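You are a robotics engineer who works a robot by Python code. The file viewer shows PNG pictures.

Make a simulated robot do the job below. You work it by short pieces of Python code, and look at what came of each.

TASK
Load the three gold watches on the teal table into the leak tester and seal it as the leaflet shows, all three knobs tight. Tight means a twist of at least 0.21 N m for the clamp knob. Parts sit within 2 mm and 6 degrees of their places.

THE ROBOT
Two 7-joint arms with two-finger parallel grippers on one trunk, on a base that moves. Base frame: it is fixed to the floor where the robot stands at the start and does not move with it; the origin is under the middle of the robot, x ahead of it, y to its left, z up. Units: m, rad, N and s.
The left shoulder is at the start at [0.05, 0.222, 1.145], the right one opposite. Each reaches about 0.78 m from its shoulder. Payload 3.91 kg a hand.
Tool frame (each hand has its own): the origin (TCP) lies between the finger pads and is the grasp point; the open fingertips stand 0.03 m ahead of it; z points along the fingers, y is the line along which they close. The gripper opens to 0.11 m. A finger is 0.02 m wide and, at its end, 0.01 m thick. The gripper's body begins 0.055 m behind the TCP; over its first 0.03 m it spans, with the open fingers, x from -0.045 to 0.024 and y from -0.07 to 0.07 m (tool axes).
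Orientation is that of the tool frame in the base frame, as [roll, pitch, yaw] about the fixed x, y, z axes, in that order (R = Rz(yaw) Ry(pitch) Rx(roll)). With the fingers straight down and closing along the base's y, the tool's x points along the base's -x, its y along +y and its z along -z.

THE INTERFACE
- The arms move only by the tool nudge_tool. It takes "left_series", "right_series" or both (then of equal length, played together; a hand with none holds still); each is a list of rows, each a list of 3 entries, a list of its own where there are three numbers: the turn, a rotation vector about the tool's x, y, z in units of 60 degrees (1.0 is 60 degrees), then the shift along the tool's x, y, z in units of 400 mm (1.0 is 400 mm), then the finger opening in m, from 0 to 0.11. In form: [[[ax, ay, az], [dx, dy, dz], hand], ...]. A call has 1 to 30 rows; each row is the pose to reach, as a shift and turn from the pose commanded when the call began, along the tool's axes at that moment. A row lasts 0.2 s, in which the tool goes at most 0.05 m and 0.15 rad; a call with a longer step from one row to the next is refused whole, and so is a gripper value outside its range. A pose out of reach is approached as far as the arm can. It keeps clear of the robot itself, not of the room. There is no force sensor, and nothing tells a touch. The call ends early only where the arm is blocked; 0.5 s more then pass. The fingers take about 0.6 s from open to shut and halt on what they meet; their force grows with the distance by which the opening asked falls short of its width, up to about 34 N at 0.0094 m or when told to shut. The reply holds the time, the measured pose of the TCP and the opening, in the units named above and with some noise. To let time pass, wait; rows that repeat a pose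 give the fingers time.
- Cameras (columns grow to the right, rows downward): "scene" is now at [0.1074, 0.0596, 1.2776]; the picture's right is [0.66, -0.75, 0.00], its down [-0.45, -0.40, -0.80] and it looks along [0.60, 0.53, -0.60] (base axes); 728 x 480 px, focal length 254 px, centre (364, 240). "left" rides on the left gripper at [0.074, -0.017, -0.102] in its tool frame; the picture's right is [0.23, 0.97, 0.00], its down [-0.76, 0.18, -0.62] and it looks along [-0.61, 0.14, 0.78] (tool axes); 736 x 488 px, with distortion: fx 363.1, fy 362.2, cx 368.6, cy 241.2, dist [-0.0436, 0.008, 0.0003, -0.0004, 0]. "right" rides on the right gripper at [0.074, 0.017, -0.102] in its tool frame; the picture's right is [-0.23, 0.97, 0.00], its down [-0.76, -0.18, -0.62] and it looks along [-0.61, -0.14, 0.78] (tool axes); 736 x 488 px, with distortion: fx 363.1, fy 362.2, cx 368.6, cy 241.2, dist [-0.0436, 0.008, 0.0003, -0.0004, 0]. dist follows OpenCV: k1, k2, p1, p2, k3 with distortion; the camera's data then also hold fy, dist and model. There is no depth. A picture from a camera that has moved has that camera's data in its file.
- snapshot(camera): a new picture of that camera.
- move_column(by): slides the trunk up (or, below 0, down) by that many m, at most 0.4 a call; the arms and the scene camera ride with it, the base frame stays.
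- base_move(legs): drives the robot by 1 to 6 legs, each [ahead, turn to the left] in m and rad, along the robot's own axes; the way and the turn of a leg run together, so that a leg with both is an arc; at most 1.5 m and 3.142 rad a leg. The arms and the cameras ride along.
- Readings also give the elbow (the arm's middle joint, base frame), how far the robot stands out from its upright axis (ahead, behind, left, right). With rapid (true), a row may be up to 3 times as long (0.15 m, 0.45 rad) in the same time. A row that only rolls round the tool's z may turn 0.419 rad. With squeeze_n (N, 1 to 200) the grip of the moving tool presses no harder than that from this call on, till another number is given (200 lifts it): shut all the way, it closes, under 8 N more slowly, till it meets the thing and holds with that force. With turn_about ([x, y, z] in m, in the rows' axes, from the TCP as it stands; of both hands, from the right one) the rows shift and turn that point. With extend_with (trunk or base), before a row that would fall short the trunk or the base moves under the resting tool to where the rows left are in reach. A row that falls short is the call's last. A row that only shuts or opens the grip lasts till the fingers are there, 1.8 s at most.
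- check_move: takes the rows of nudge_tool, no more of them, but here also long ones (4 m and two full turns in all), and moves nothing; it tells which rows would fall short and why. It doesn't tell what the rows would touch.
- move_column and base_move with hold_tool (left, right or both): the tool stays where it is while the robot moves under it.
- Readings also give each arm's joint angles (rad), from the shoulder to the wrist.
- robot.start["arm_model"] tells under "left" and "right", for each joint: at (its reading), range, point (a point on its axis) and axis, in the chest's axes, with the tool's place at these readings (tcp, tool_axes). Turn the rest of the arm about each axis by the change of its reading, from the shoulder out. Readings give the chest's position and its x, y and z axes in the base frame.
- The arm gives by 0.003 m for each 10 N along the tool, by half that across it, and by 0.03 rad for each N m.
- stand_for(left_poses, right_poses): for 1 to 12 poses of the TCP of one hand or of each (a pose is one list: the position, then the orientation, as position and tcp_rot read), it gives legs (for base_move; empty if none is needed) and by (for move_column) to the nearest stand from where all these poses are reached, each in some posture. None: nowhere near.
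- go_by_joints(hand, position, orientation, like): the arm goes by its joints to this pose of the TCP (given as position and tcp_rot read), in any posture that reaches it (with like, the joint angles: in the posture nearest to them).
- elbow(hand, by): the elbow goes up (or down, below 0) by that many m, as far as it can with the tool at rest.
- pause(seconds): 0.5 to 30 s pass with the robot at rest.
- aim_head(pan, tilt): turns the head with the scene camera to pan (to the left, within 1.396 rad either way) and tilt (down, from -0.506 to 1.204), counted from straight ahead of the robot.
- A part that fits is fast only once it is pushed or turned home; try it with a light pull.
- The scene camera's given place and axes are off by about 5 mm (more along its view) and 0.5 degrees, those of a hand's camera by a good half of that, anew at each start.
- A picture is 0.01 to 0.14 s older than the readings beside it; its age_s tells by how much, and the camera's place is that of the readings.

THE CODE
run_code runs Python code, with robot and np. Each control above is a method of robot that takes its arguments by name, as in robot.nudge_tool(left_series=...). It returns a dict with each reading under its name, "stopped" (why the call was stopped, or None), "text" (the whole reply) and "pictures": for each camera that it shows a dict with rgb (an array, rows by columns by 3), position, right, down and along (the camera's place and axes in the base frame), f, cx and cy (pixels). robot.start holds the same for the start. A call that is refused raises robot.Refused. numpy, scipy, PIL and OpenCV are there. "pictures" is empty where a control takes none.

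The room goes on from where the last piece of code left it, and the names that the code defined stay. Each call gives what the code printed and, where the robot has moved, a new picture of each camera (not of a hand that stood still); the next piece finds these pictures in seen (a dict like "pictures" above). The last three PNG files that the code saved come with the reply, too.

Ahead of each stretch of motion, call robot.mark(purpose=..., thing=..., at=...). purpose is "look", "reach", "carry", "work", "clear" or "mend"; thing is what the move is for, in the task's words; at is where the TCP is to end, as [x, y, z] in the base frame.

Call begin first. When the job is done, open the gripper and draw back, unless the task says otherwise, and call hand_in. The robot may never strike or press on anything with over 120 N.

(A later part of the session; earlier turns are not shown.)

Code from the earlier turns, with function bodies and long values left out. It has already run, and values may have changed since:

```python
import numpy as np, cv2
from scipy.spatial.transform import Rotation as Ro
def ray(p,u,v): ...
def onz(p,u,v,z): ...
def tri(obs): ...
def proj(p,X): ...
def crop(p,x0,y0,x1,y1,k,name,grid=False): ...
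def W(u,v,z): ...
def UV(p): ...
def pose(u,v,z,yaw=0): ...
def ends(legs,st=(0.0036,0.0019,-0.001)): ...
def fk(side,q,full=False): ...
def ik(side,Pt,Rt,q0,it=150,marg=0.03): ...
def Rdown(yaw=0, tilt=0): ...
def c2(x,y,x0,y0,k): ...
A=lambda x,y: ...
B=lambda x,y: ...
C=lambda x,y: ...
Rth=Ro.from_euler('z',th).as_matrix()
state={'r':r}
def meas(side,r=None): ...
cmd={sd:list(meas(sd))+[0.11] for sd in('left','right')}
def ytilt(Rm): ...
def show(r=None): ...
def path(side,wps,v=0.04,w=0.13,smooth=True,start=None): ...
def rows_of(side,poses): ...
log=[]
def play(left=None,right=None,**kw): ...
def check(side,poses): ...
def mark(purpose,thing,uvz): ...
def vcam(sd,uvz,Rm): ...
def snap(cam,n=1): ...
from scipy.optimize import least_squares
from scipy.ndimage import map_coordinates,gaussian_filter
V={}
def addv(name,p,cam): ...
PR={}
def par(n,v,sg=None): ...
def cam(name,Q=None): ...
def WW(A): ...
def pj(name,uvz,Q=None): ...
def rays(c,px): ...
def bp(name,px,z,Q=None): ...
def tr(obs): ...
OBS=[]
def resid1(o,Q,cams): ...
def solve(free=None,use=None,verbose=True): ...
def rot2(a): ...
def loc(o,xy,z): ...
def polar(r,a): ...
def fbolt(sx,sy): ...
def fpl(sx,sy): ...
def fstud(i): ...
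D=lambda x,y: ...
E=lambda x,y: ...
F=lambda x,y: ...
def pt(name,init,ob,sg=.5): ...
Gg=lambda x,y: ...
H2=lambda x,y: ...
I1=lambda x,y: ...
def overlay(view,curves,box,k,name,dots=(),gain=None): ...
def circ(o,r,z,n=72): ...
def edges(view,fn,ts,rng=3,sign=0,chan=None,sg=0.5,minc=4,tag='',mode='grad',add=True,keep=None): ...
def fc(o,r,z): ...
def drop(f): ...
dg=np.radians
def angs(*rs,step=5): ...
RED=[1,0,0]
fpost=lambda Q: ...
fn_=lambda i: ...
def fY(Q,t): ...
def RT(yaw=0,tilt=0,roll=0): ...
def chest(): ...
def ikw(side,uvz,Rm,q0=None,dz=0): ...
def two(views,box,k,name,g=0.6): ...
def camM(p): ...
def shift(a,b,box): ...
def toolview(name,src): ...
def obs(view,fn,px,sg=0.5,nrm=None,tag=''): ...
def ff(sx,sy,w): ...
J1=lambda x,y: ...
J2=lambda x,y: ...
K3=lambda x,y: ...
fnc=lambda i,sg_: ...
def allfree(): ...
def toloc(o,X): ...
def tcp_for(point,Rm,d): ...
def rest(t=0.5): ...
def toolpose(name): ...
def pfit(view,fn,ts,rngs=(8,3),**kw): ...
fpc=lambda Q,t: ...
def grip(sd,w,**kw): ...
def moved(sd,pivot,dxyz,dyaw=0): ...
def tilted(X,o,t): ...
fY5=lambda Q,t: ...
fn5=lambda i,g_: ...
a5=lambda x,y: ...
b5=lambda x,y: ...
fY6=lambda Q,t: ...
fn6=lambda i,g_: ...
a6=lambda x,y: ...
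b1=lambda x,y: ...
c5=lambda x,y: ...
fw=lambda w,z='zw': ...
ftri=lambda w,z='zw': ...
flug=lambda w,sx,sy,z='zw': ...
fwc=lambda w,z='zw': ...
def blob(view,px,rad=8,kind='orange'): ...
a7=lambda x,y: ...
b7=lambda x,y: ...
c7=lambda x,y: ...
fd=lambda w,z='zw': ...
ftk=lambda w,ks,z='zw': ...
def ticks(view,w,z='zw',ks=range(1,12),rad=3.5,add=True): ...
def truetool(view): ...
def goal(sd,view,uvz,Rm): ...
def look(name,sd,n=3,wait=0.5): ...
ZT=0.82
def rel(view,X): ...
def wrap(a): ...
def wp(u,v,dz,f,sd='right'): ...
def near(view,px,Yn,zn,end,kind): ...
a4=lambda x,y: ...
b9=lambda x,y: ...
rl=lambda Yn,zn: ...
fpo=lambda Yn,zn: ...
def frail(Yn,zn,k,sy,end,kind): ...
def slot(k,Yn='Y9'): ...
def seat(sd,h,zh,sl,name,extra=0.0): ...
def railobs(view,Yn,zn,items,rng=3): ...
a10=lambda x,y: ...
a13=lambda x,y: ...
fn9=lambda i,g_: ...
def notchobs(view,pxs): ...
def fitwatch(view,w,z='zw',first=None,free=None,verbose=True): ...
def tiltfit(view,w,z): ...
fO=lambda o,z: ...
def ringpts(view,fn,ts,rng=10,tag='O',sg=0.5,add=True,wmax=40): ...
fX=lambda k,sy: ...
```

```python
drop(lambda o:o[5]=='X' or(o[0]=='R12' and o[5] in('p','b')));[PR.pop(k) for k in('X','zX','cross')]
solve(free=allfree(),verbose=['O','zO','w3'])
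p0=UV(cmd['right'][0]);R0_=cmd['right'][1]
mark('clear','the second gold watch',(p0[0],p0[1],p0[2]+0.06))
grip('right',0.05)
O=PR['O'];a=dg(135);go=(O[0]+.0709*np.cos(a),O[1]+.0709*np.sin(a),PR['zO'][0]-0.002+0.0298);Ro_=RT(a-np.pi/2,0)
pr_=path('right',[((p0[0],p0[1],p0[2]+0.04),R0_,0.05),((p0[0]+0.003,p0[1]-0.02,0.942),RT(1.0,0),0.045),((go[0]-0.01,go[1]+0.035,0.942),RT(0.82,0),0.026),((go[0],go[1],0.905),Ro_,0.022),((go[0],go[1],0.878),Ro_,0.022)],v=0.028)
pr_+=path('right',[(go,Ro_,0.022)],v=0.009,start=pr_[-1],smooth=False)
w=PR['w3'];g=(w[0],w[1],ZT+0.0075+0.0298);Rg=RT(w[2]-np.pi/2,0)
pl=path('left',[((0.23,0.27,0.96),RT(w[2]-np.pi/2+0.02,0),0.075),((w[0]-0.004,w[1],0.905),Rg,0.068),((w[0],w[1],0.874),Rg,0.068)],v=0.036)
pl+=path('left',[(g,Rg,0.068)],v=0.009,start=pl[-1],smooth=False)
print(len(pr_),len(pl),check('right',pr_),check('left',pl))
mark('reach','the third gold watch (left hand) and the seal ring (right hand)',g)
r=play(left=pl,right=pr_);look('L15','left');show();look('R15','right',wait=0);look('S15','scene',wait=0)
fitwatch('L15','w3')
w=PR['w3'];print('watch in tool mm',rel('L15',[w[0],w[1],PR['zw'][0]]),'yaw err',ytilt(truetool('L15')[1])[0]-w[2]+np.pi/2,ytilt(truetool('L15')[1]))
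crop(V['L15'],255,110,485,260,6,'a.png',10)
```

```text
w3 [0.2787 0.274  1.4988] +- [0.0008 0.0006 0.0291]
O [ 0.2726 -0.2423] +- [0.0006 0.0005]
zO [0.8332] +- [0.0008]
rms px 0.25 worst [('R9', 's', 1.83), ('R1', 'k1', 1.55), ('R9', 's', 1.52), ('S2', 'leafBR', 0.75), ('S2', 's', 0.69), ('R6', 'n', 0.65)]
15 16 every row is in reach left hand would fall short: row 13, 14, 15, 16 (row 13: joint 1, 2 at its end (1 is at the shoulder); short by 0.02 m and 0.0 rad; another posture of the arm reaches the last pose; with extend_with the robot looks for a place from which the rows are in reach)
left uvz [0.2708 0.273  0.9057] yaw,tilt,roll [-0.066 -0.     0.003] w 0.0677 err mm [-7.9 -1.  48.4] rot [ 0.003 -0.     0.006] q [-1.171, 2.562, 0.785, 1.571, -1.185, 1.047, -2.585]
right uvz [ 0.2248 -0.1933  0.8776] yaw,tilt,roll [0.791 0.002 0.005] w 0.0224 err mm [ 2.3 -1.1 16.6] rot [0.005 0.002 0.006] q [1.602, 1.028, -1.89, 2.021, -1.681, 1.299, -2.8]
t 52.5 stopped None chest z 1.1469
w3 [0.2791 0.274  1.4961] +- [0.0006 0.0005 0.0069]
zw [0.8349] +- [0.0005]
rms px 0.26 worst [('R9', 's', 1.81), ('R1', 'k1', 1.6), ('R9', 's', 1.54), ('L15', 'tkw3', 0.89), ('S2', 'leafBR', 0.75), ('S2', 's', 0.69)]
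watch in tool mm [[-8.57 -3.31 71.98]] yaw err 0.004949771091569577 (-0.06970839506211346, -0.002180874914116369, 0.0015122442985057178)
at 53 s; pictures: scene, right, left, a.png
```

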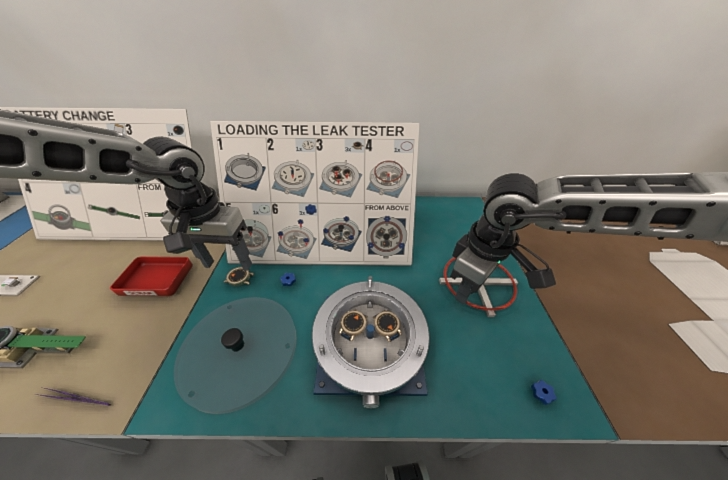

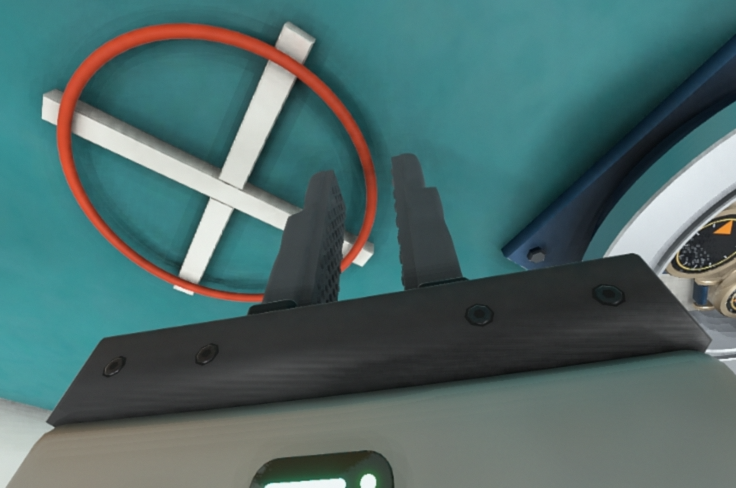

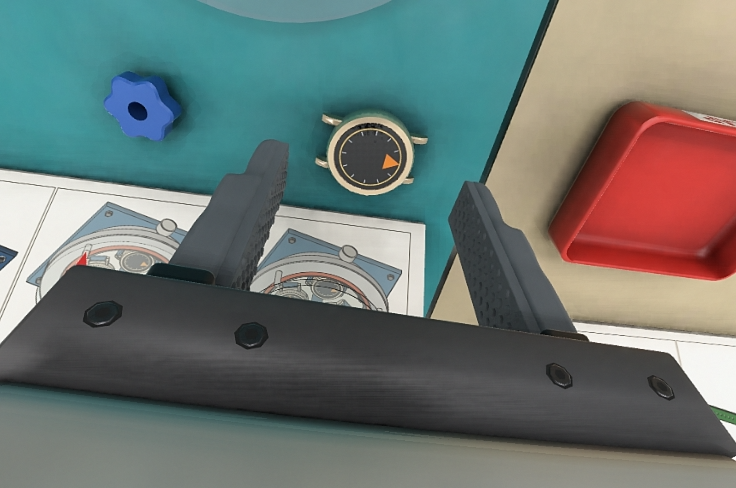

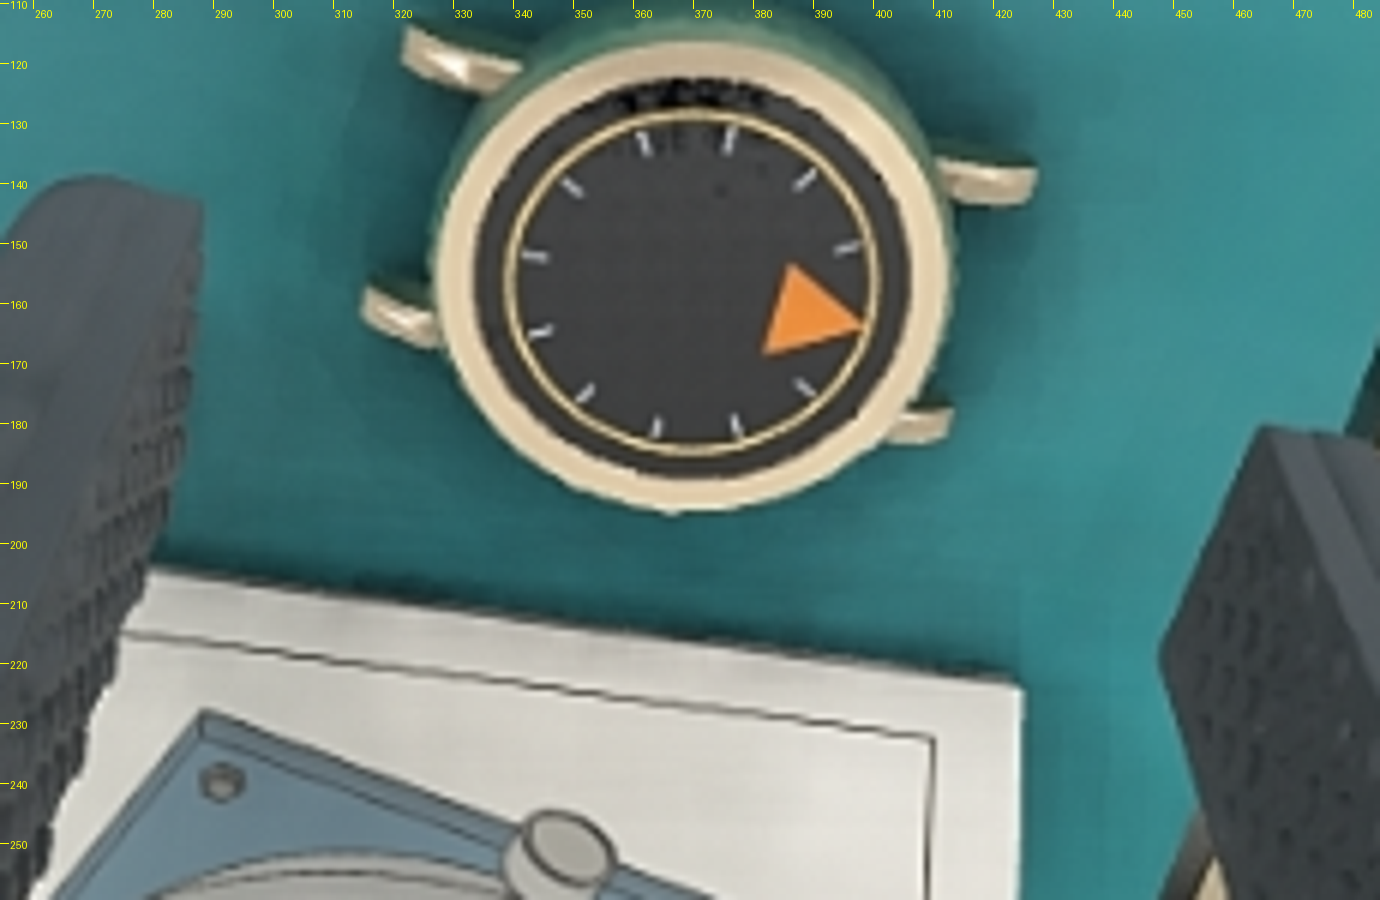

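```python
for sd in('left','right'):
    cmd[sd][:2]=meas(sd)
cmd['right'][:2]=pr_[12][:2];print(UV(cmd['right'][0]),UV(meas('right')[0]))
qc=np.array(state['r']['left_joint angles']);c_,Cx=chest()
def fkw(sd,q):
    P_,R_,pts,axs=fk(sd,q,True);c_,Cx=chest();return UV(c_+Cx@P_),Cx@R_,np.array([UV(c_+Cx@p) for p in pts])
print(fkw('left',qc)[0],fkw('left',qc)[2][3])
for tgt in[(0.26,0.274,0.93),(0.2,0.3,0.97),(0.12,0.33,0.97),(0.05,0.36,0.97)]:
  for q0 in([1.6,0.9,-1.9,1.7,-1.7,1.3,-2.5],[2.0,0.8,-2.3,1.7,-1.3,1.1,-2.5],[1.2,1.2,-1.5,1.9,-1.9,1.4,-2.5]):
    q,e=ikw('left',tgt,RT(-0.07,0),q0)
    Ps=np.array([fkw('left',qc+f*(q-qc))[0] for f in np.linspace(0,1,11)]);a,b=Ps[0],Ps[-1]
    t_=np.clip((Ps-a)@(b-a)/((b-a)@(b-a)),0,1);dev=np.linalg.norm(Ps-a-t_[:,None]*(b-a),axis=1).max()
    print(tgt,q.round(2),round(e,4),'dev',dev.round(3),'zmin',Ps[:,2].min().round(3),'umax',Ps[:,0].max().round(3),'mid',Ps[5].round(2))
```

```text
[ 0.22247018 -0.19219818  0.878     ] [ 0.22480906 -0.19327479  0.8776    ]
[0.27002272 0.27251262 0.90602588] [0.05435393 0.40564642 1.23380285]
(0.26, 0.274, 0.93) [ 1.67  0.77 -1.8   1.63 -1.51  1.41 -2.49] 0.0001 dev 0.349 zmin 0.858 umax 0.27 mid [0.1  0.56 0.91]
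(0.26, 0.274, 0.93) [ 1.98  0.66 -2.25  1.63 -1.25  1.15 -2.55] 0.0001 dev 0.339 zmin 0.846 umax 0.27 mid [0.11 0.53 0.88]
(0.26, 0.274, 0.93) [ 1.38  0.78 -1.39  1.63 -1.7   1.62 -2.5 ] 0.0001 dev 0.348 zmin 0.866 umax 0.27 mid [0.1  0.57 0.93]
(0.2, 0.3, 0.97) [ 1.78  0.99 -1.79  1.89 -1.48  1.49 -2.45] 0.0 dev 0.28 zmin 0.906 umax 0.27 mid [0.09 0.54 0.95]
(0.2, 0.3, 0.97) [ 2.17  0.87 -2.29  1.9  -1.28  1.23 -2.5 ] 0.0001 dev 0.277 zmin 0.898 umax 0.27 mid [0.11 0.52 0.92]
(0.2, 0.3, 0.97) [ 1.43  0.99 -1.35  1.89 -1.61  1.69 -2.45] 0.0 dev 0.27 zmin 0.906 umax 0.27 mid [0.1  0.54 0.97]
(0.12, 0.33, 0.97) [ 1.83  1.28 -1.82  2.18 -1.51  1.53 -2.44] 0.0 dev 0.222 zmin 0.906 umax 0.27 mid [0.07 0.53 0.99]
(0.12, 0.33, 0.97) [ 2.35  1.17 -2.41  2.18 -1.4   1.33 -2.47] 0.0 dev 0.231 zmin 0.906 umax 0.27 mid [0.07 0.52 0.96]
(0.12, 0.33, 0.97) [ 1.41  1.28 -1.34  2.18 -1.57  1.66 -2.44] 0.0 dev 0.201 zmin 0.906 umax 0.27 mid [0.08 0.52 0.99]
(0.05, 0.36, 0.97) [ 1.88  1.58 -1.82  2.38 -1.53  1.61 -2.54] 0.0 dev 0.197 zmin 0.906 umax 0.27 mid [0.04 0.54 1.02]
(0.05, 0.36, 0.97) [ 2.54  1.59 -2.48  2.38 -1.54  1.63 -2.54] 0.0 dev 0.227 zmin 0.906 umax 0.27 mid [0.   0.55 1.01]
(0.05, 0.36, 0.97) [ 1.39  1.58 -1.33  2.38 -1.53  1.61 -2.54] 0.0 dev 0.173 zmin 0.906 umax 0.27 mid [0.07 0.51 1.02]
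at 53 s; pictures: none, as the robot has not moved
```

```python
tgt=(0.055,0.38,0.985)
pl=path('left',[((0.23,0.29,0.94),RT(-0.07,0),0.068),(tgt,RT(-0.07,0),0.068)],v=0.04)
ck=check('left',pl);print(ck)
if ck.startswith('every'):
    mark('mend','the third gold watch: change the left arm posture to reach it',tgt)
    r=play(left=pl);show()
    qc=np.array(r['left_joint angles'])
    for tg in[(0.055,0.38,0.985),(0.12,0.345,0.98),(0.18,0.31,0.97),(0.23,0.28,0.96)]:
      for q0 in([1.6,1.2,-1.8,2.1,-1.6,1.5,-2.5],[1.0,1.2,-1.0,2.1,-1.7,1.7,-2.5],[0.6,1.3,-0.6,2.1,-1.7,1.7,-2.5]):
        q,e=ikw('left',tg,RT(-0.07,0),q0)
        Ps=np.array([fkw('left',qc+f*(q-qc))[0] for f in np.linspace(0,1,11)]);a,b=Ps[0],Ps[-1]
        t_=np.clip((Ps-a)@(b-a)/((b-a)@(b-a)),0,1);dev=np.linalg.norm(Ps-a-t_[:,None]*(b-a),axis=1).max()
        print(tg,q.round(2),round(e,4),'dev',dev.round(3),'zmin',Ps[:,2].min().round(3),'umax',Ps[:,0].max().round(3),'mid',Ps[5].round(2),'elbow',fkw('left',q)[2][3].round(2))
```

```text
every row is in reach
left uvz [0.0533 0.3814 0.9848] yaw,tilt,roll [-0.069  0.003 -0.004] w 0.0677 err mm [-1.7  1.4 -0.2] rot [-0.004 -0.003  0.001] q [-0.311, 1.463, 0.483, 2.321, -1.529, 1.761, -2.625]
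right uvz [ 0.2248 -0.1935  0.8776] yaw,tilt,roll [0.791 0.002 0.005] w 0.0224 err mm [ 2.3 -1.3 -0.4] rot [0.005 0.002 0.006] q [1.607, 1.03, -1.888, 2.023, -1.677, 1.304, -2.801]
t 54.6 stopped None chest z 1.1446
(0.055, 0.38, 0.985) [ 1.8   1.61 -1.67  2.31 -1.49  1.67 -2.63] 0.0001 dev 0.012 zmin 0.984 umax 0.062 mid [0.06 0.37 0.99] elbow [-0.19  0.52  1.14]
(0.055, 0.38, 0.985) [ 1.    1.62 -0.89  2.31 -1.48  1.64 -2.63] 0.0 dev 0.011 zmin 0.984 umax 0.061 mid [0.06 0.37 0.99] elbow [-0.2   0.52  1.15]
(0.055, 0.38, 0.985) [ 0.58  1.65 -0.49  2.31 -1.46  1.6  -2.63] 0.0 dev 0.01 zmin 0.984 umax 0.06 mid [0.06 0.37 0.99] elbow [-0.2   0.52  1.17]
(0.12, 0.345, 0.98) [ 1.76  1.32 -1.69  2.16 -1.49  1.6  -2.5 ] 0.0 dev 0.019 zmin 0.971 umax 0.12 mid [0.09 0.34 0.97] elbow [-0.11  0.52  1.16]
(0.12, 0.345, 0.98) [ 1.08  1.27 -0.93  2.16 -1.59  1.79 -2.5 ] 0.0001 dev 0.009 zmin 0.973 umax 0.12 mid [0.08 0.36 0.97] elbow [-0.11  0.51  1.11]
(0.12, 0.345, 0.98) [ 0.8   1.16 -0.58  2.16 -1.67  1.94 -2.51] 0.0 dev 0.011 zmin 0.972 umax 0.12 mid [0.08 0.37 0.97] elbow [-0.1   0.5   1.07]
(0.18, 0.31, 0.97) [ 1.71  1.07 -1.69  1.97 -1.51  1.55 -2.45] 0.0 dev 0.031 zmin 0.955 umax 0.18 mid [0.12 0.32 0.96] elbow [-0.04  0.49  1.17]
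(0.18, 0.31, 0.97) [ 1.14  1.   -0.98  1.97 -1.7   1.86 -2.46] 0.0002 dev 0.023 zmin 0.955 umax 0.18 mid [0.1  0.36 0.96] elbow [-0.04  0.49  1.08]
(0.18, 0.31, 0.97) [ 0.98  0.93 -0.77  1.97 -1.79  1.98 -2.48] 0.0 dev 0.027 zmin 0.954 umax 0.18 mid [0.1  0.37 0.96] elbow [-0.03  0.47  1.05]
(0.23, 0.28, 0.96) [ 1.68  0.88 -1.7   1.78 -1.51  1.52 -2.45] 0.0 dev 0.04 zmin 0.94 umax 0.23 mid [0.14 0.31 0.94] elbow [0.01 0.46 1.16]
(0.23, 0.28, 0.96) [ 1.18  0.81 -1.03  1.78 -1.79  1.86 -2.47] 0.0 dev 0.038 zmin 0.938 umax 0.23 mid [0.13 0.36 0.94] elbow [0.01 0.45 1.07]
(0.23, 0.28, 0.96) [ 1.05  0.74 -0.85  1.78 -1.89  1.97 -2.51] 0.0 dev 0.044 zmin 0.936 umax 0.23 mid [0.12 0.37 0.94] elbow [0.01 0.44 1.04]
at 55 s; pictures: scene, left
```

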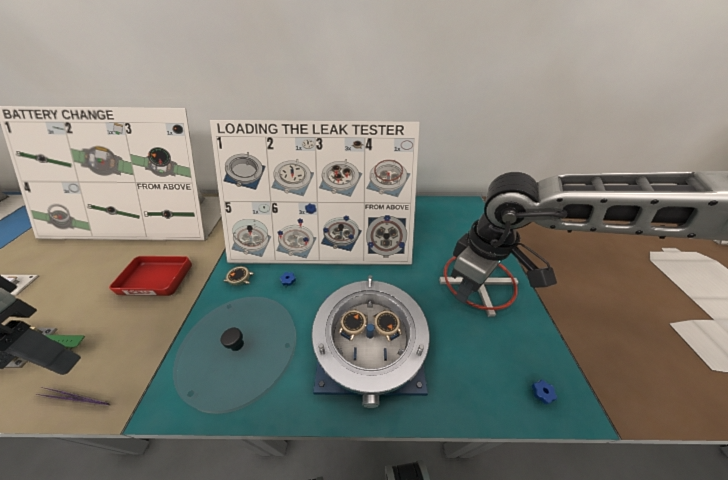

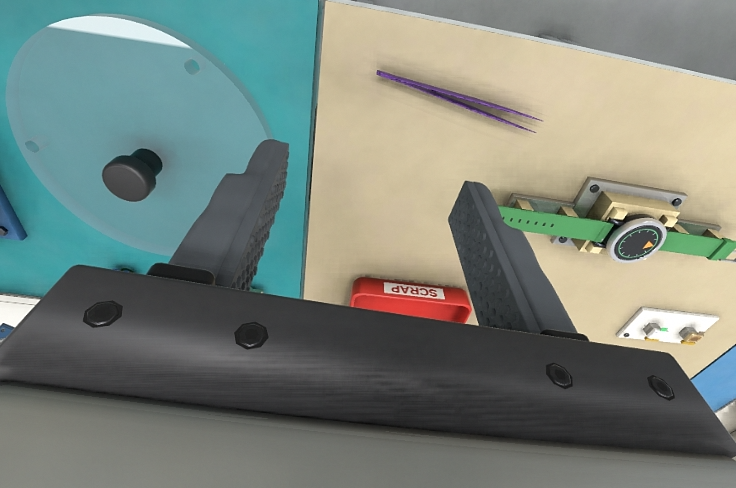

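```python
look('L16','left',wait=0)
def gobj(sd,uvz,Rm,like):
    r=robot.go_by_joints(hand=sd,position=[float(x) for x in W(*uvz)],orientation=[float(x) for x in Ro.from_matrix(Rm).as_euler('xyz')],like=[float(x) for x in like])
    state['r']=r;log.append({k:v for k,v in r.items() if k!='pictures'});cmd[sd][:2]=[W(*uvz),Rm];return r
def run(**kw):
    ok=True
    for sd in('left','right'):
        if kw.get(sd) is not None:
            ck=check(sd,kw[sd])
            if not ck.startswith('every'): print(sd,ck);ok=False
    if not ok: raise RuntimeError('not run')
    return play(**kw)
w=PR['w3'];Rg=RT(w[2]-np.pi/2,0);tg=(0.22,0.285,0.965)
q,e=ikw('left',tg,Rg,[1.6,0.9,-1.6,1.8,-1.55,1.55,-2.45])
mark('mend','the third gold watch: change the left arm posture to reach it',tg)
r=gobj('left',tg,Rg,q);show()
g=(w[0],w[1],ZT+0.0075+0.0298)
pl=path('left',[((w[0]-0.004,w[1],0.905),Rg,0.064),((w[0],w[1],0.874),Rg,0.064)],v=0.03)
pl+=path('left',[(g,Rg,0.064)],v=0.009,start=pl[-1],smooth=False)
mark('reach','the third gold watch',g)
r=run(left=pl);look('L17','left');show()
fitwatch('L17','w3')
w=PR['w3'];print('watch in tool mm',rel('L17',[w[0],w[1],PR['zw'][0]]),'yaw err',ytilt(truetool('L17')[1])[0]-w[2]+np.pi/2,ytilt(truetool('L17')[1]))
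overlay('L17',[np.vstack([truetool('L17')[0]+ff(sx,sy,r['left_gripper_width'])(PR)@(Rth.T@truetool('L17')[1]).T for sx in(-1,1) for sy in(-1,1)])],(255,110,485,260),6,'a.png');
```

```text
left uvz [0.2196 0.285  0.9647] yaw,tilt,roll [-0.071  0.002 -0.003] w 0.0677 err mm [-0.4  0.  -0.3] rot [-0.003 -0.002  0.004] q [1.56, 0.916, -1.529, 1.819, -1.567, 1.602, -2.436]
right uvz [ 0.2247 -0.1932  0.8777] yaw,tilt,roll [0.791 0.002 0.005] w 0.0224 err mm [ 2.2 -1.  -0.3] rot [0.005 0.002 0.006] q [1.606, 1.028, -1.89, 2.023, -1.679, 1.302, -2.8]
t 58.6 stopped None chest z 1.1476
left uvz [0.2791 0.2732 0.8568] yaw,tilt,roll [-0.072  0.002 -0.004] w 0.0648 err mm [-0.  -0.7 -0.5] rot [-0.004 -0.002  0.003] q [1.375, 0.707, -1.611, 1.477, -1.703, 1.389, -2.555]
right uvz [ 0.2248 -0.1933  0.8776] yaw,tilt,roll [0.791 0.002 0.005] w 0.0224 err mm [ 2.3 -1.1 -0.4] rot [0.005 0.002 0.006] q [1.599, 1.026, -1.894, 2.019, -1.684, 1.295, -2.8]
t 60.9 stopped None chest z 1.1493
w3 [0.2794 0.2744 1.4984] +- [0.0005 0.0004 0.0044]
zw [0.8347] +- [0.0005]
rms px 0.25 worst [('R9', 's', 1.81), ('R1', 'k1', 1.59), ('R9', 's', 1.51), ('L15', 'tkw3', 0.94), ('S2', 'leafBR', 0.75), ('S2', 's', 0.68)]
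watch in tool mm [[ 0.17 -0.21 22.75]] yaw err -0.00016056462359559376 (-0.07256781368496433, 0.0005723202318037093, -0.0016517901494889175)
at 61 s; pictures: scene, left, a.png
```

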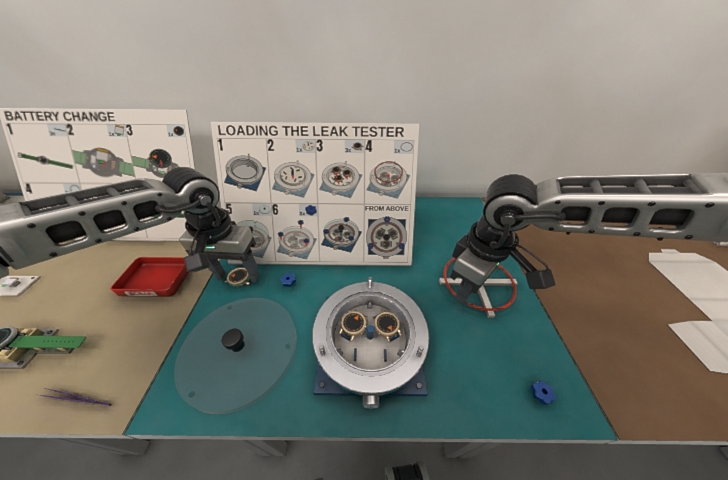

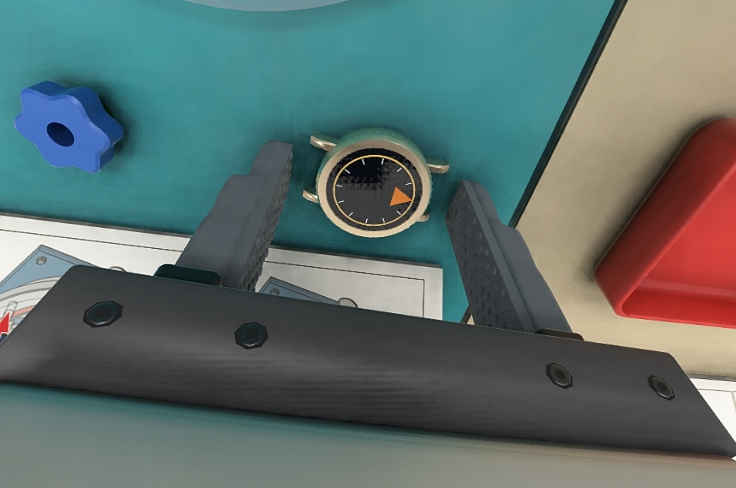

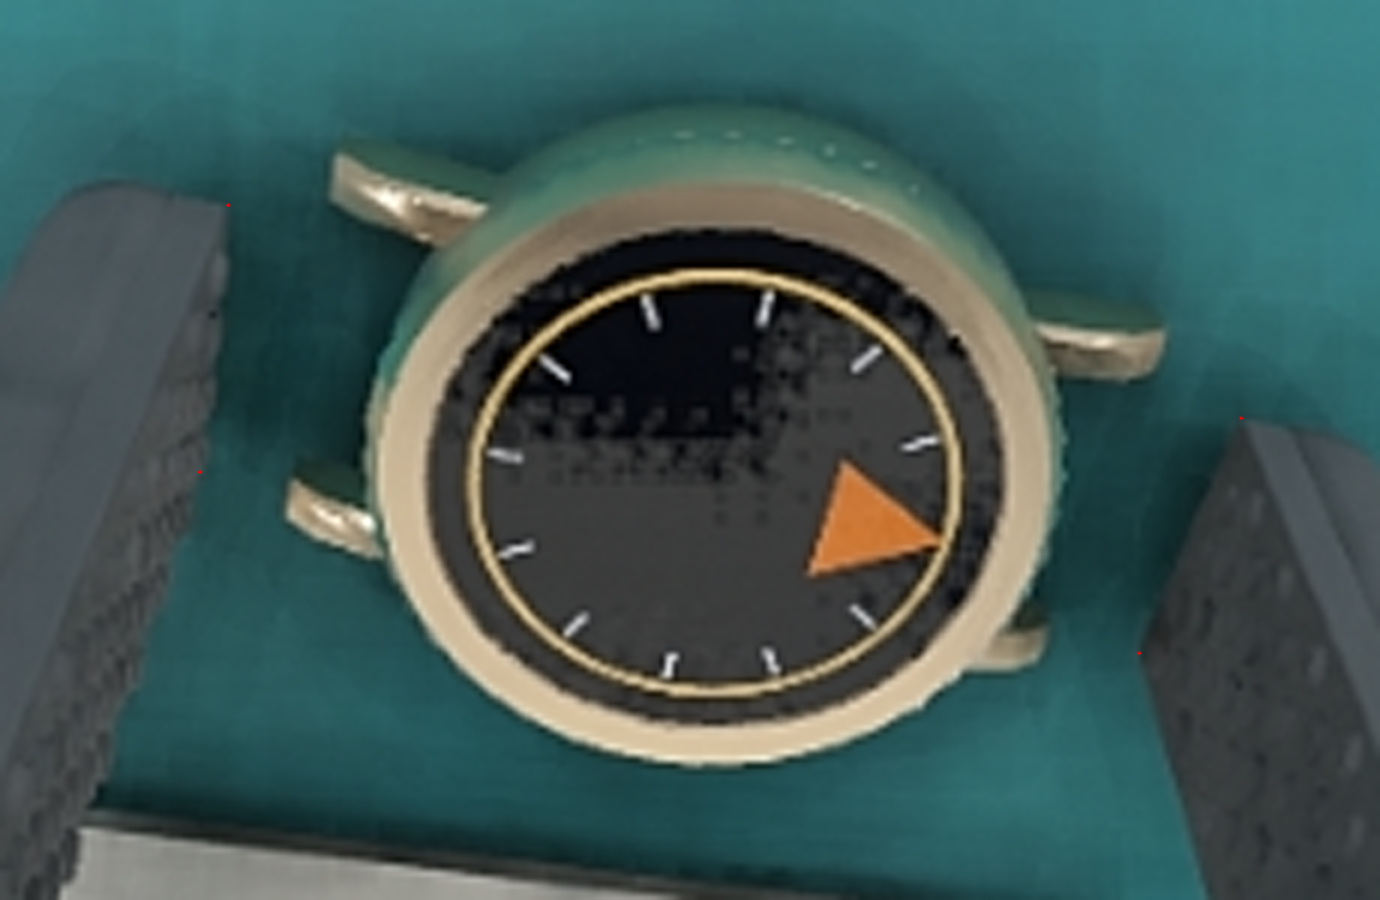

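```python
r=grip('left',0.0,squeeze_n=20);print(r['left_gripper_width'])
w=PR['w3'];sl=slot(3);dy=wrap(sl[2]-w[2]);piv=(w[0],w[1],0.83);print(sl,dy)
if 0.042<r['left_gripper_width']<0.0455:
    wps=[wp(w[0]-0.002,w[1],0.025,0,'left'),wp(w[0]-.03,w[1]-0.04,0.07,.15,'left'),wp(0.16,0.08,0.087,.7,'left'),wp(sl[0]+.006,sl[1]+0.008,0.082,1,'left'),wp(sl[0],sl[1],0.06,1,'left'),wp(sl[0],sl[1],0.030,1,'left')]
    pp=path('left',wps,v=0.03)
    mark('carry','the third gold watch',wps[-1][0])
    r=run(left=pp);look('L18','left');show()
    par('h3',[*sl]);par('zh3',0.8647)
    fitwatch('L18','h3','zh3',first=(397,196));print(rel('L18',[*PR['h3'][:2],PR['zh3'][0]]))
    overlay('L18',rl('Y9','zY9')+[fpo('Y9','zY9')(PR,angs((0,360),step=15)),circ(PR['T'],PR['rbo'][0],PR['zfl'][0]),],(200,60,540,320),4,'a.png');
```

```text
0.0434
[ 0.11060333 -0.00790259  1.56412382] 0.06573474333557527
left uvz [ 0.1114 -0.0082  0.8868] yaw,tilt,roll [-0.012 -0.002 -0.004] w 0.0434 err mm [ 1.1  0.1 -0.5] rot [-0.004  0.002 -0.003] q [1.421, 0.126, -1.679, 1.916, -1.751, 1.497, -1.477]
right uvz [ 0.2248 -0.1934  0.8776] yaw,tilt,roll [0.791 0.002 0.005] w 0.0224 err mm [ 2.3 -1.2 -0.4] rot [0.005 0.002 0.006] q [1.604, 1.028, -1.89, 2.021, -1.679, 1.3, -2.8]
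t 65.8 stopped None chest z 1.1459
h3 [ 0.1107 -0.0077  1.5589] +- [0.0007 0.0007 0.0056]
zh3 [0.8638] +- [0.0009]
rms px 0.25 worst [('R9', 's', 1.81), ('R1', 'k1', 1.6), ('R9', 's', 1.51), ('L15', 'tkw3', 0.94), ('S2', 'leafBR', 0.75), ('S2', 's', 0.68)]
[[-0.41 -0.13 23.55]]
at 66 s; pictures: scene, left, a.png
```

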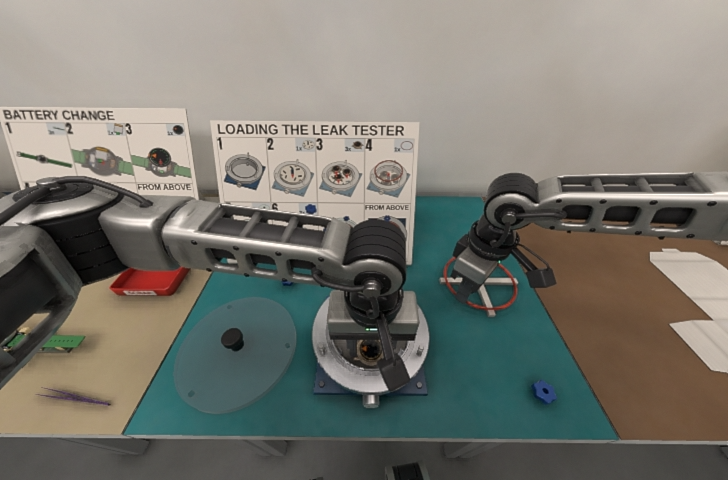

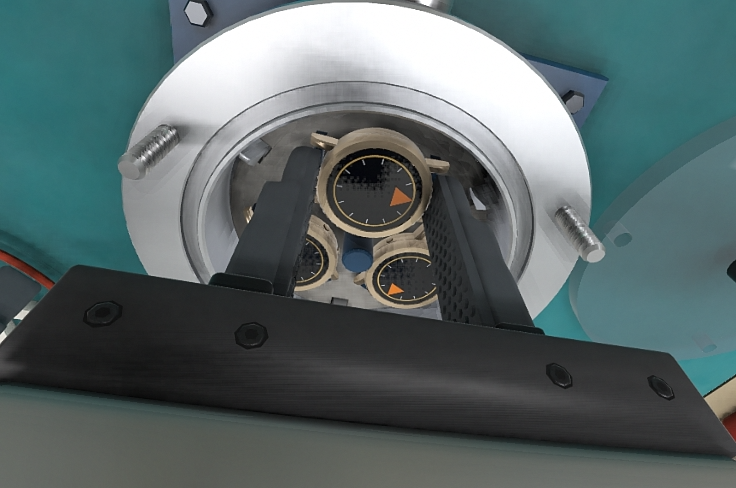

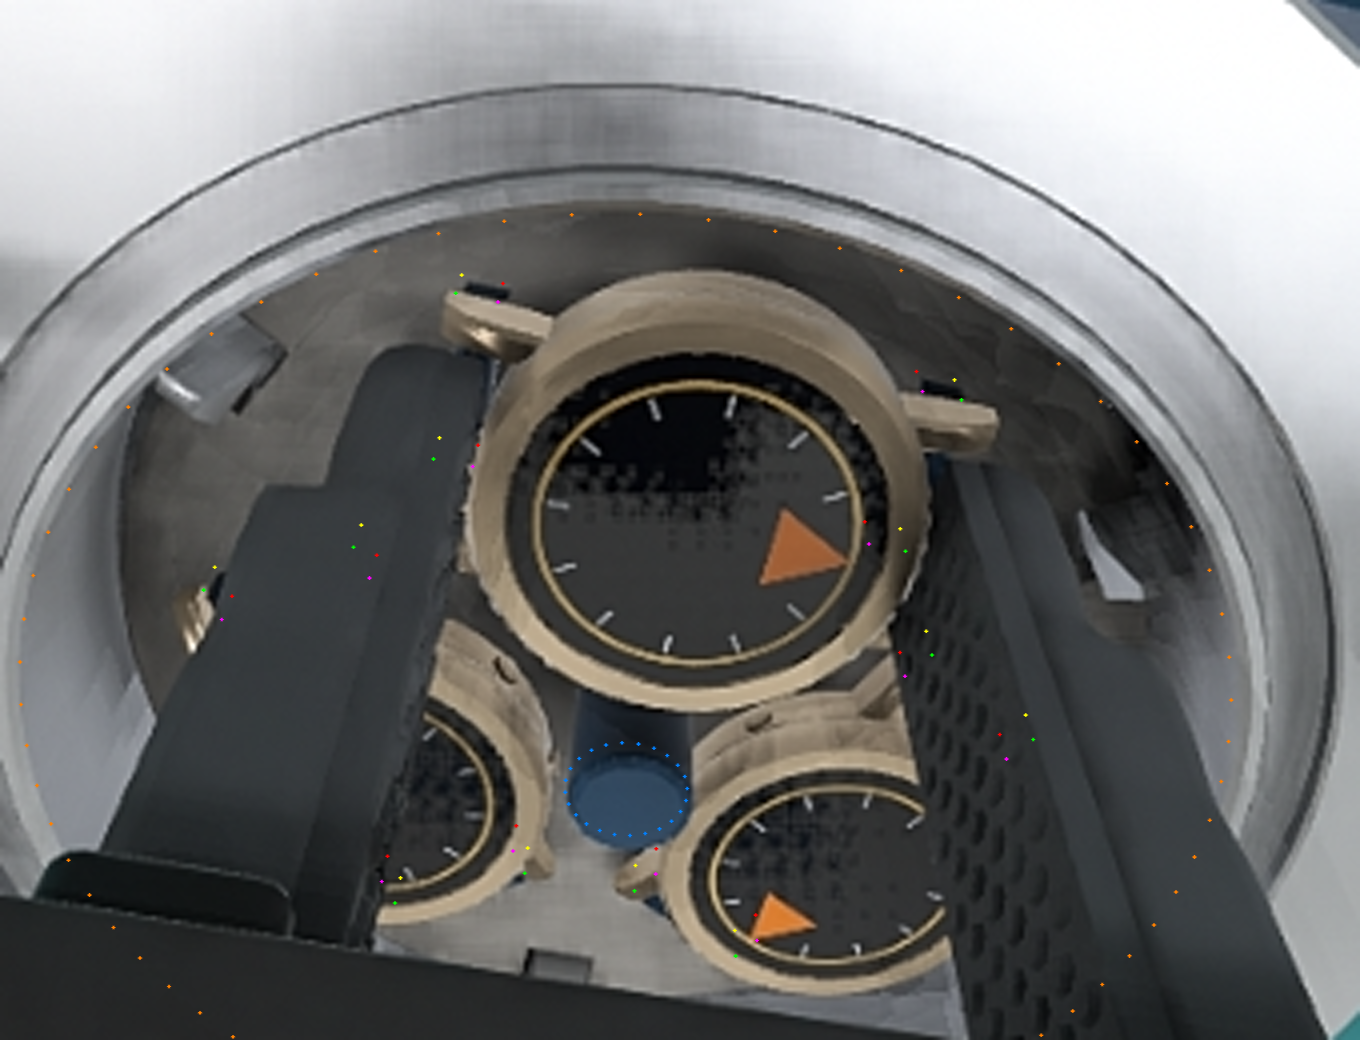

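```python
crop(V['L18'],225,115,345,185,11,'a.png',10);crop(V['L18'],400,135,510,225,11,'b.png',10);crop(V['L18'],310,230,420,320,11,'c.png',10)
```

```text
at 66 s; pictures: a.png, b.png, c.png
```

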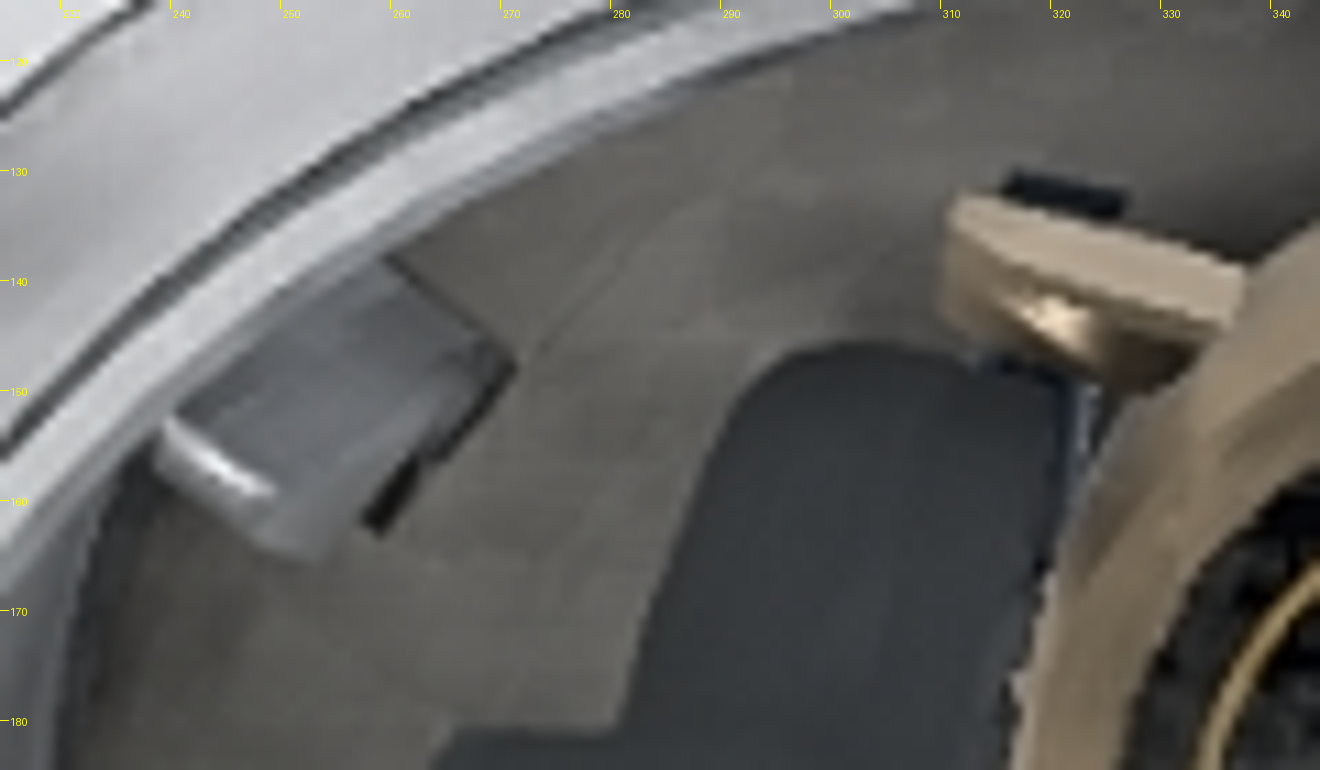

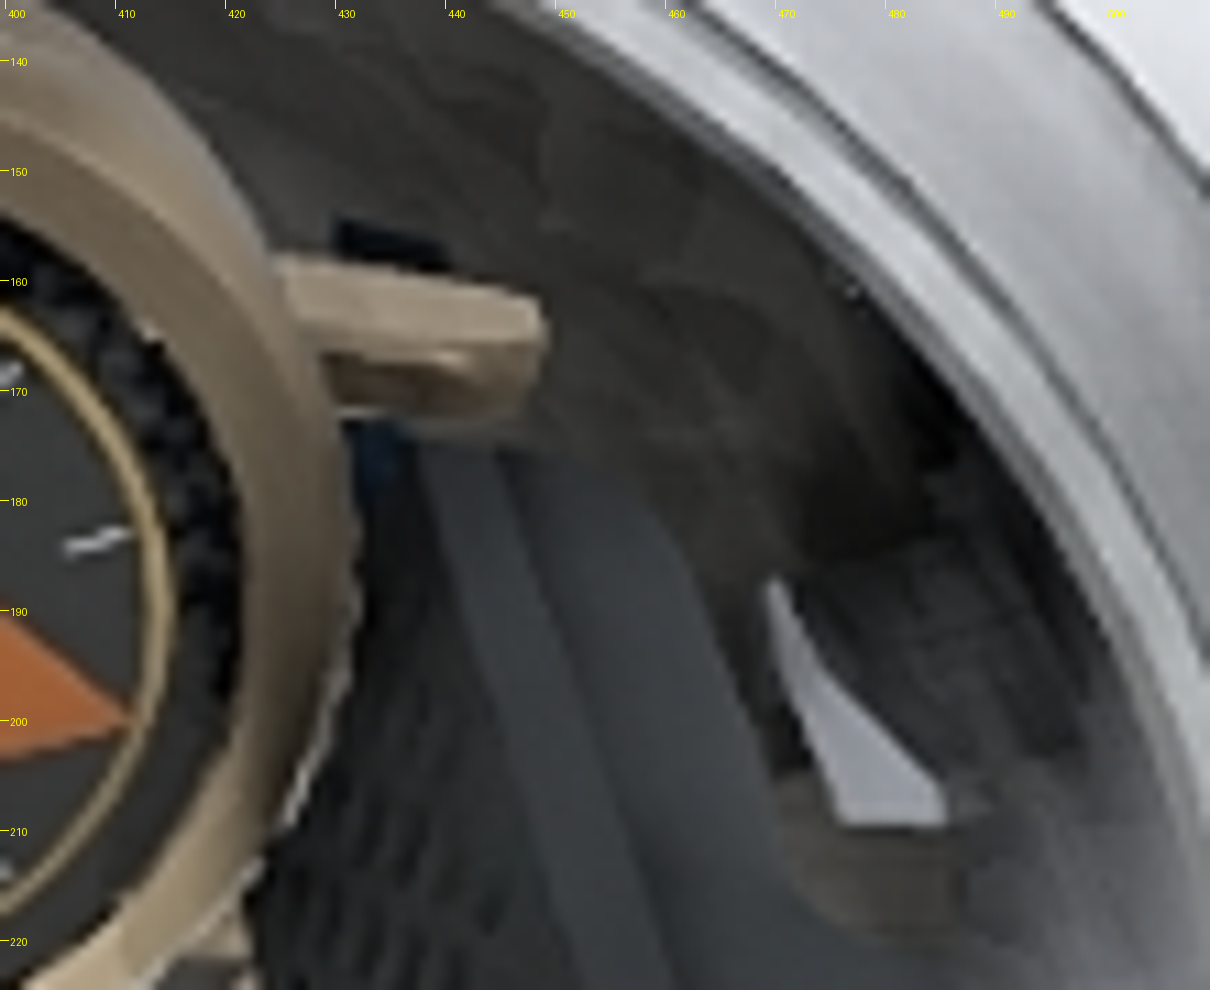

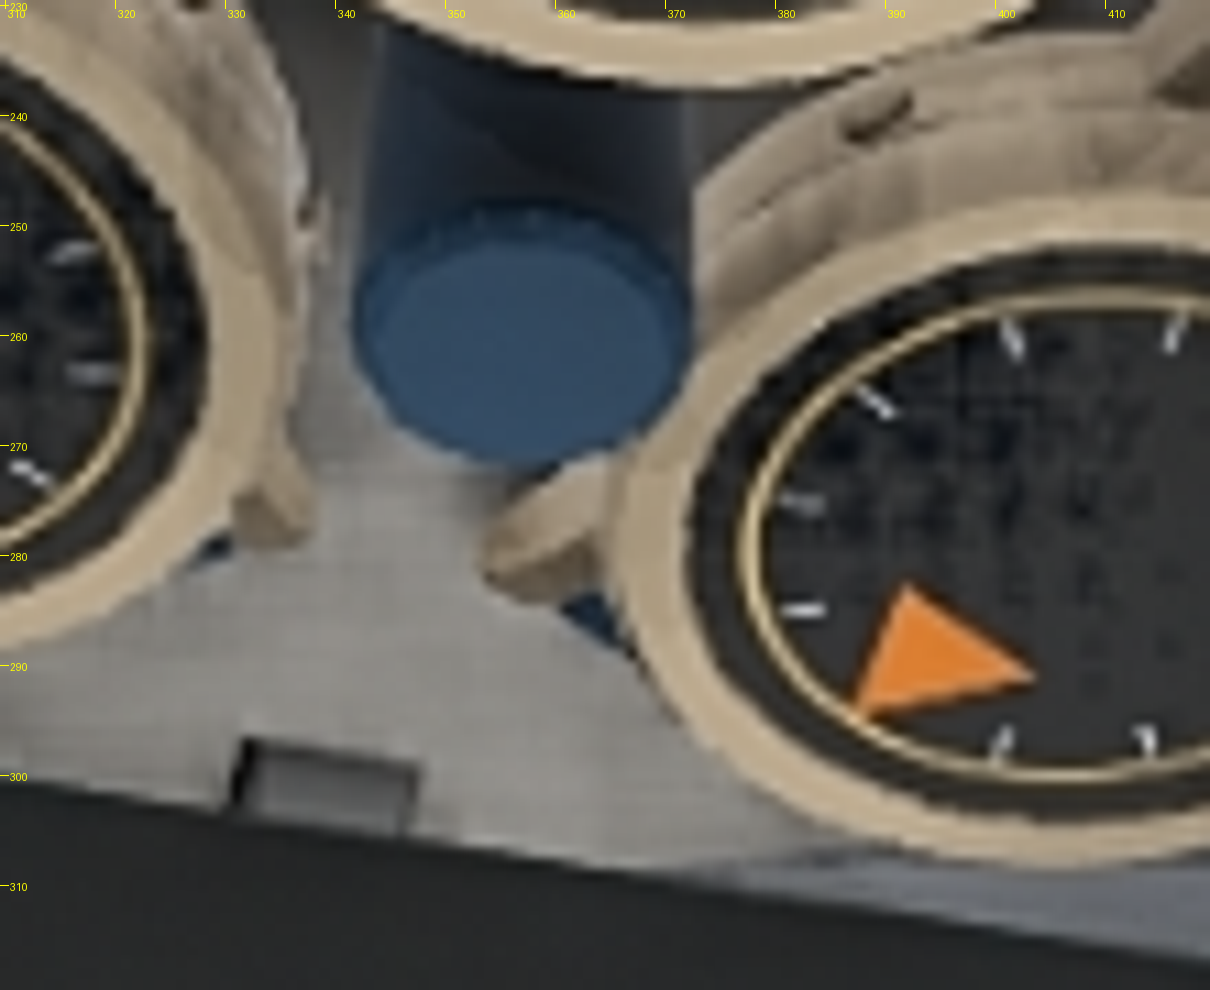

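```python
a18=lambda x,y:np.array(c2(x,y,225,115,11));b18=lambda x,y:np.array(c2(x,y,400,135,11));c18=lambda x,y:np.array(c2(x,y,310,230,11))
par('Y18',PR['Y9'].copy())
for px,end,kind in[(a18(1012,168),1,'out'),(a18(1133,191),1,'in'),(b18(335,216),1,'in'),(b18(446,242),1,'out')]:
    d,f=near('L18',px,'Y18','zY9',end,kind);obs('L18',f,px,tag='rail')
fnY=lambda Yn,i,g_:(lambda Q:loc(Q[Yn]+[0,0,i*2*np.pi/3],[Q['rn'][0],g_*Q['hn'][0]],Q['zY9'][0]))
for px in[a18(521,362),a18(378,540),c18(242,734),c18(422,762)]:
    d,i,g_=min((np.linalg.norm(pj('L18',fnY('Y18',i,g_)(PR))[0]-px),i,g_) for i in range(3) for g_ in(-1,1));obs('L18',fnY('Y18',i,g_),px,.6,tag='n')
obs('L18',lambda Q:loc(Q['Y18'],[0,0],Q['zY9'][0]+Q['hpost'][0]),c18(523,343),.7,tag='post')
edges('L18',fc('T','rfl','zfl'),angs((255,290),(75,110),(130,160),(200,230)),5,chan=RED,tag='fl')
obs('L18',fstud(2),(128,167.5),1,tag='s');obs('L18',fstud(1),(595.5,254),1,tag='s')
obs('L18',fbolt(-1,-1),(196.5,13),1,tag='b');obs('L18',fbolt(-1,1),(574.5,102.5),1,tag='b')
par('f1',PR['s1'].copy());par('zf1',0.8516)
solve(free=[n for n in allfree() if n not in('f1','zf1')],verbose=False)
fitwatch('L18','f1','zf1',first=c18(935,660))
solve(free=allfree(),verbose=['Y18','Y9','T','h3','zh3','n_L18','m_left'])
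print(slot(3,'Y18'),tiltfit('L18','h3','zh3'),'second watch off',toloc(slot(1,'Y18'),PR['f1'])*1e3,PR['zf1'])
overlay('L18',rl('Y18','zY9')+[fpo('Y18','zY9')(PR,angs((0,360),step=15)),circ(PR['T'],PR['rfl'][0],PR['zfl'][0]),],(110,0,620,320),3,'a.png');
```

```text
f1 [ 0.1616  0.0211 -0.5303] +- [0.0007 0.0004 0.0076]
zf1 [0.8534] +- [0.0008]
rms px 0.28 worst [('R9', 's', 1.78), ('L18', 'b', 1.75), ('R1', 'k1', 1.58), ('R9', 's', 1.33), ('L18', 's', 1.03), ('L18', 'fl', 0.99)]
m_left [-0.0021 -0.0007  0.0061 -0.0014 -0.0035  0.0049] +- [0.0004 0.0005 0.0005 0.0014 0.0013 0.0012]
T [ 0.1449 -0.0079 -0.0034] +- [0.0002 0.0002 0.0013]
Y9 [ 0.1448 -0.0081  2.0877] +- [0.0002 0.0002 0.0016]
h3 [ 0.1108 -0.0079  1.5593] +- [0.0004 0.0003 0.0055]
zh3 [0.8629] +- [0.0007]
n_L18 [-0.0001 -0.0003  0.0005 -0.0001 -0.0002 -0.0001] +- [0.0003 0.0003 0.0003 0.0011 0.0011 0.0011]
Y18 [ 0.1452 -0.0078  2.083 ] +- [0.0003 0.0003 0.0026]
rms px 0.28 worst [('R9', 's', 1.78), ('L18', 'b', 1.75), ('R1', 'k1', 1.58), ('R9', 's', 1.33), ('L18', 's', 1.03), ('L18', 'fl', 0.99)]
[ 0.11091946 -0.00740728  1.5593956 ] ([0.1108, -0.0079, 1.5592, 0.8629, -0.0004, 0.0003], 0.12, 54) second watch off [[-0.55767605 -1.01920377]] [0.85339866]
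at 66 s; pictures: a.png
```

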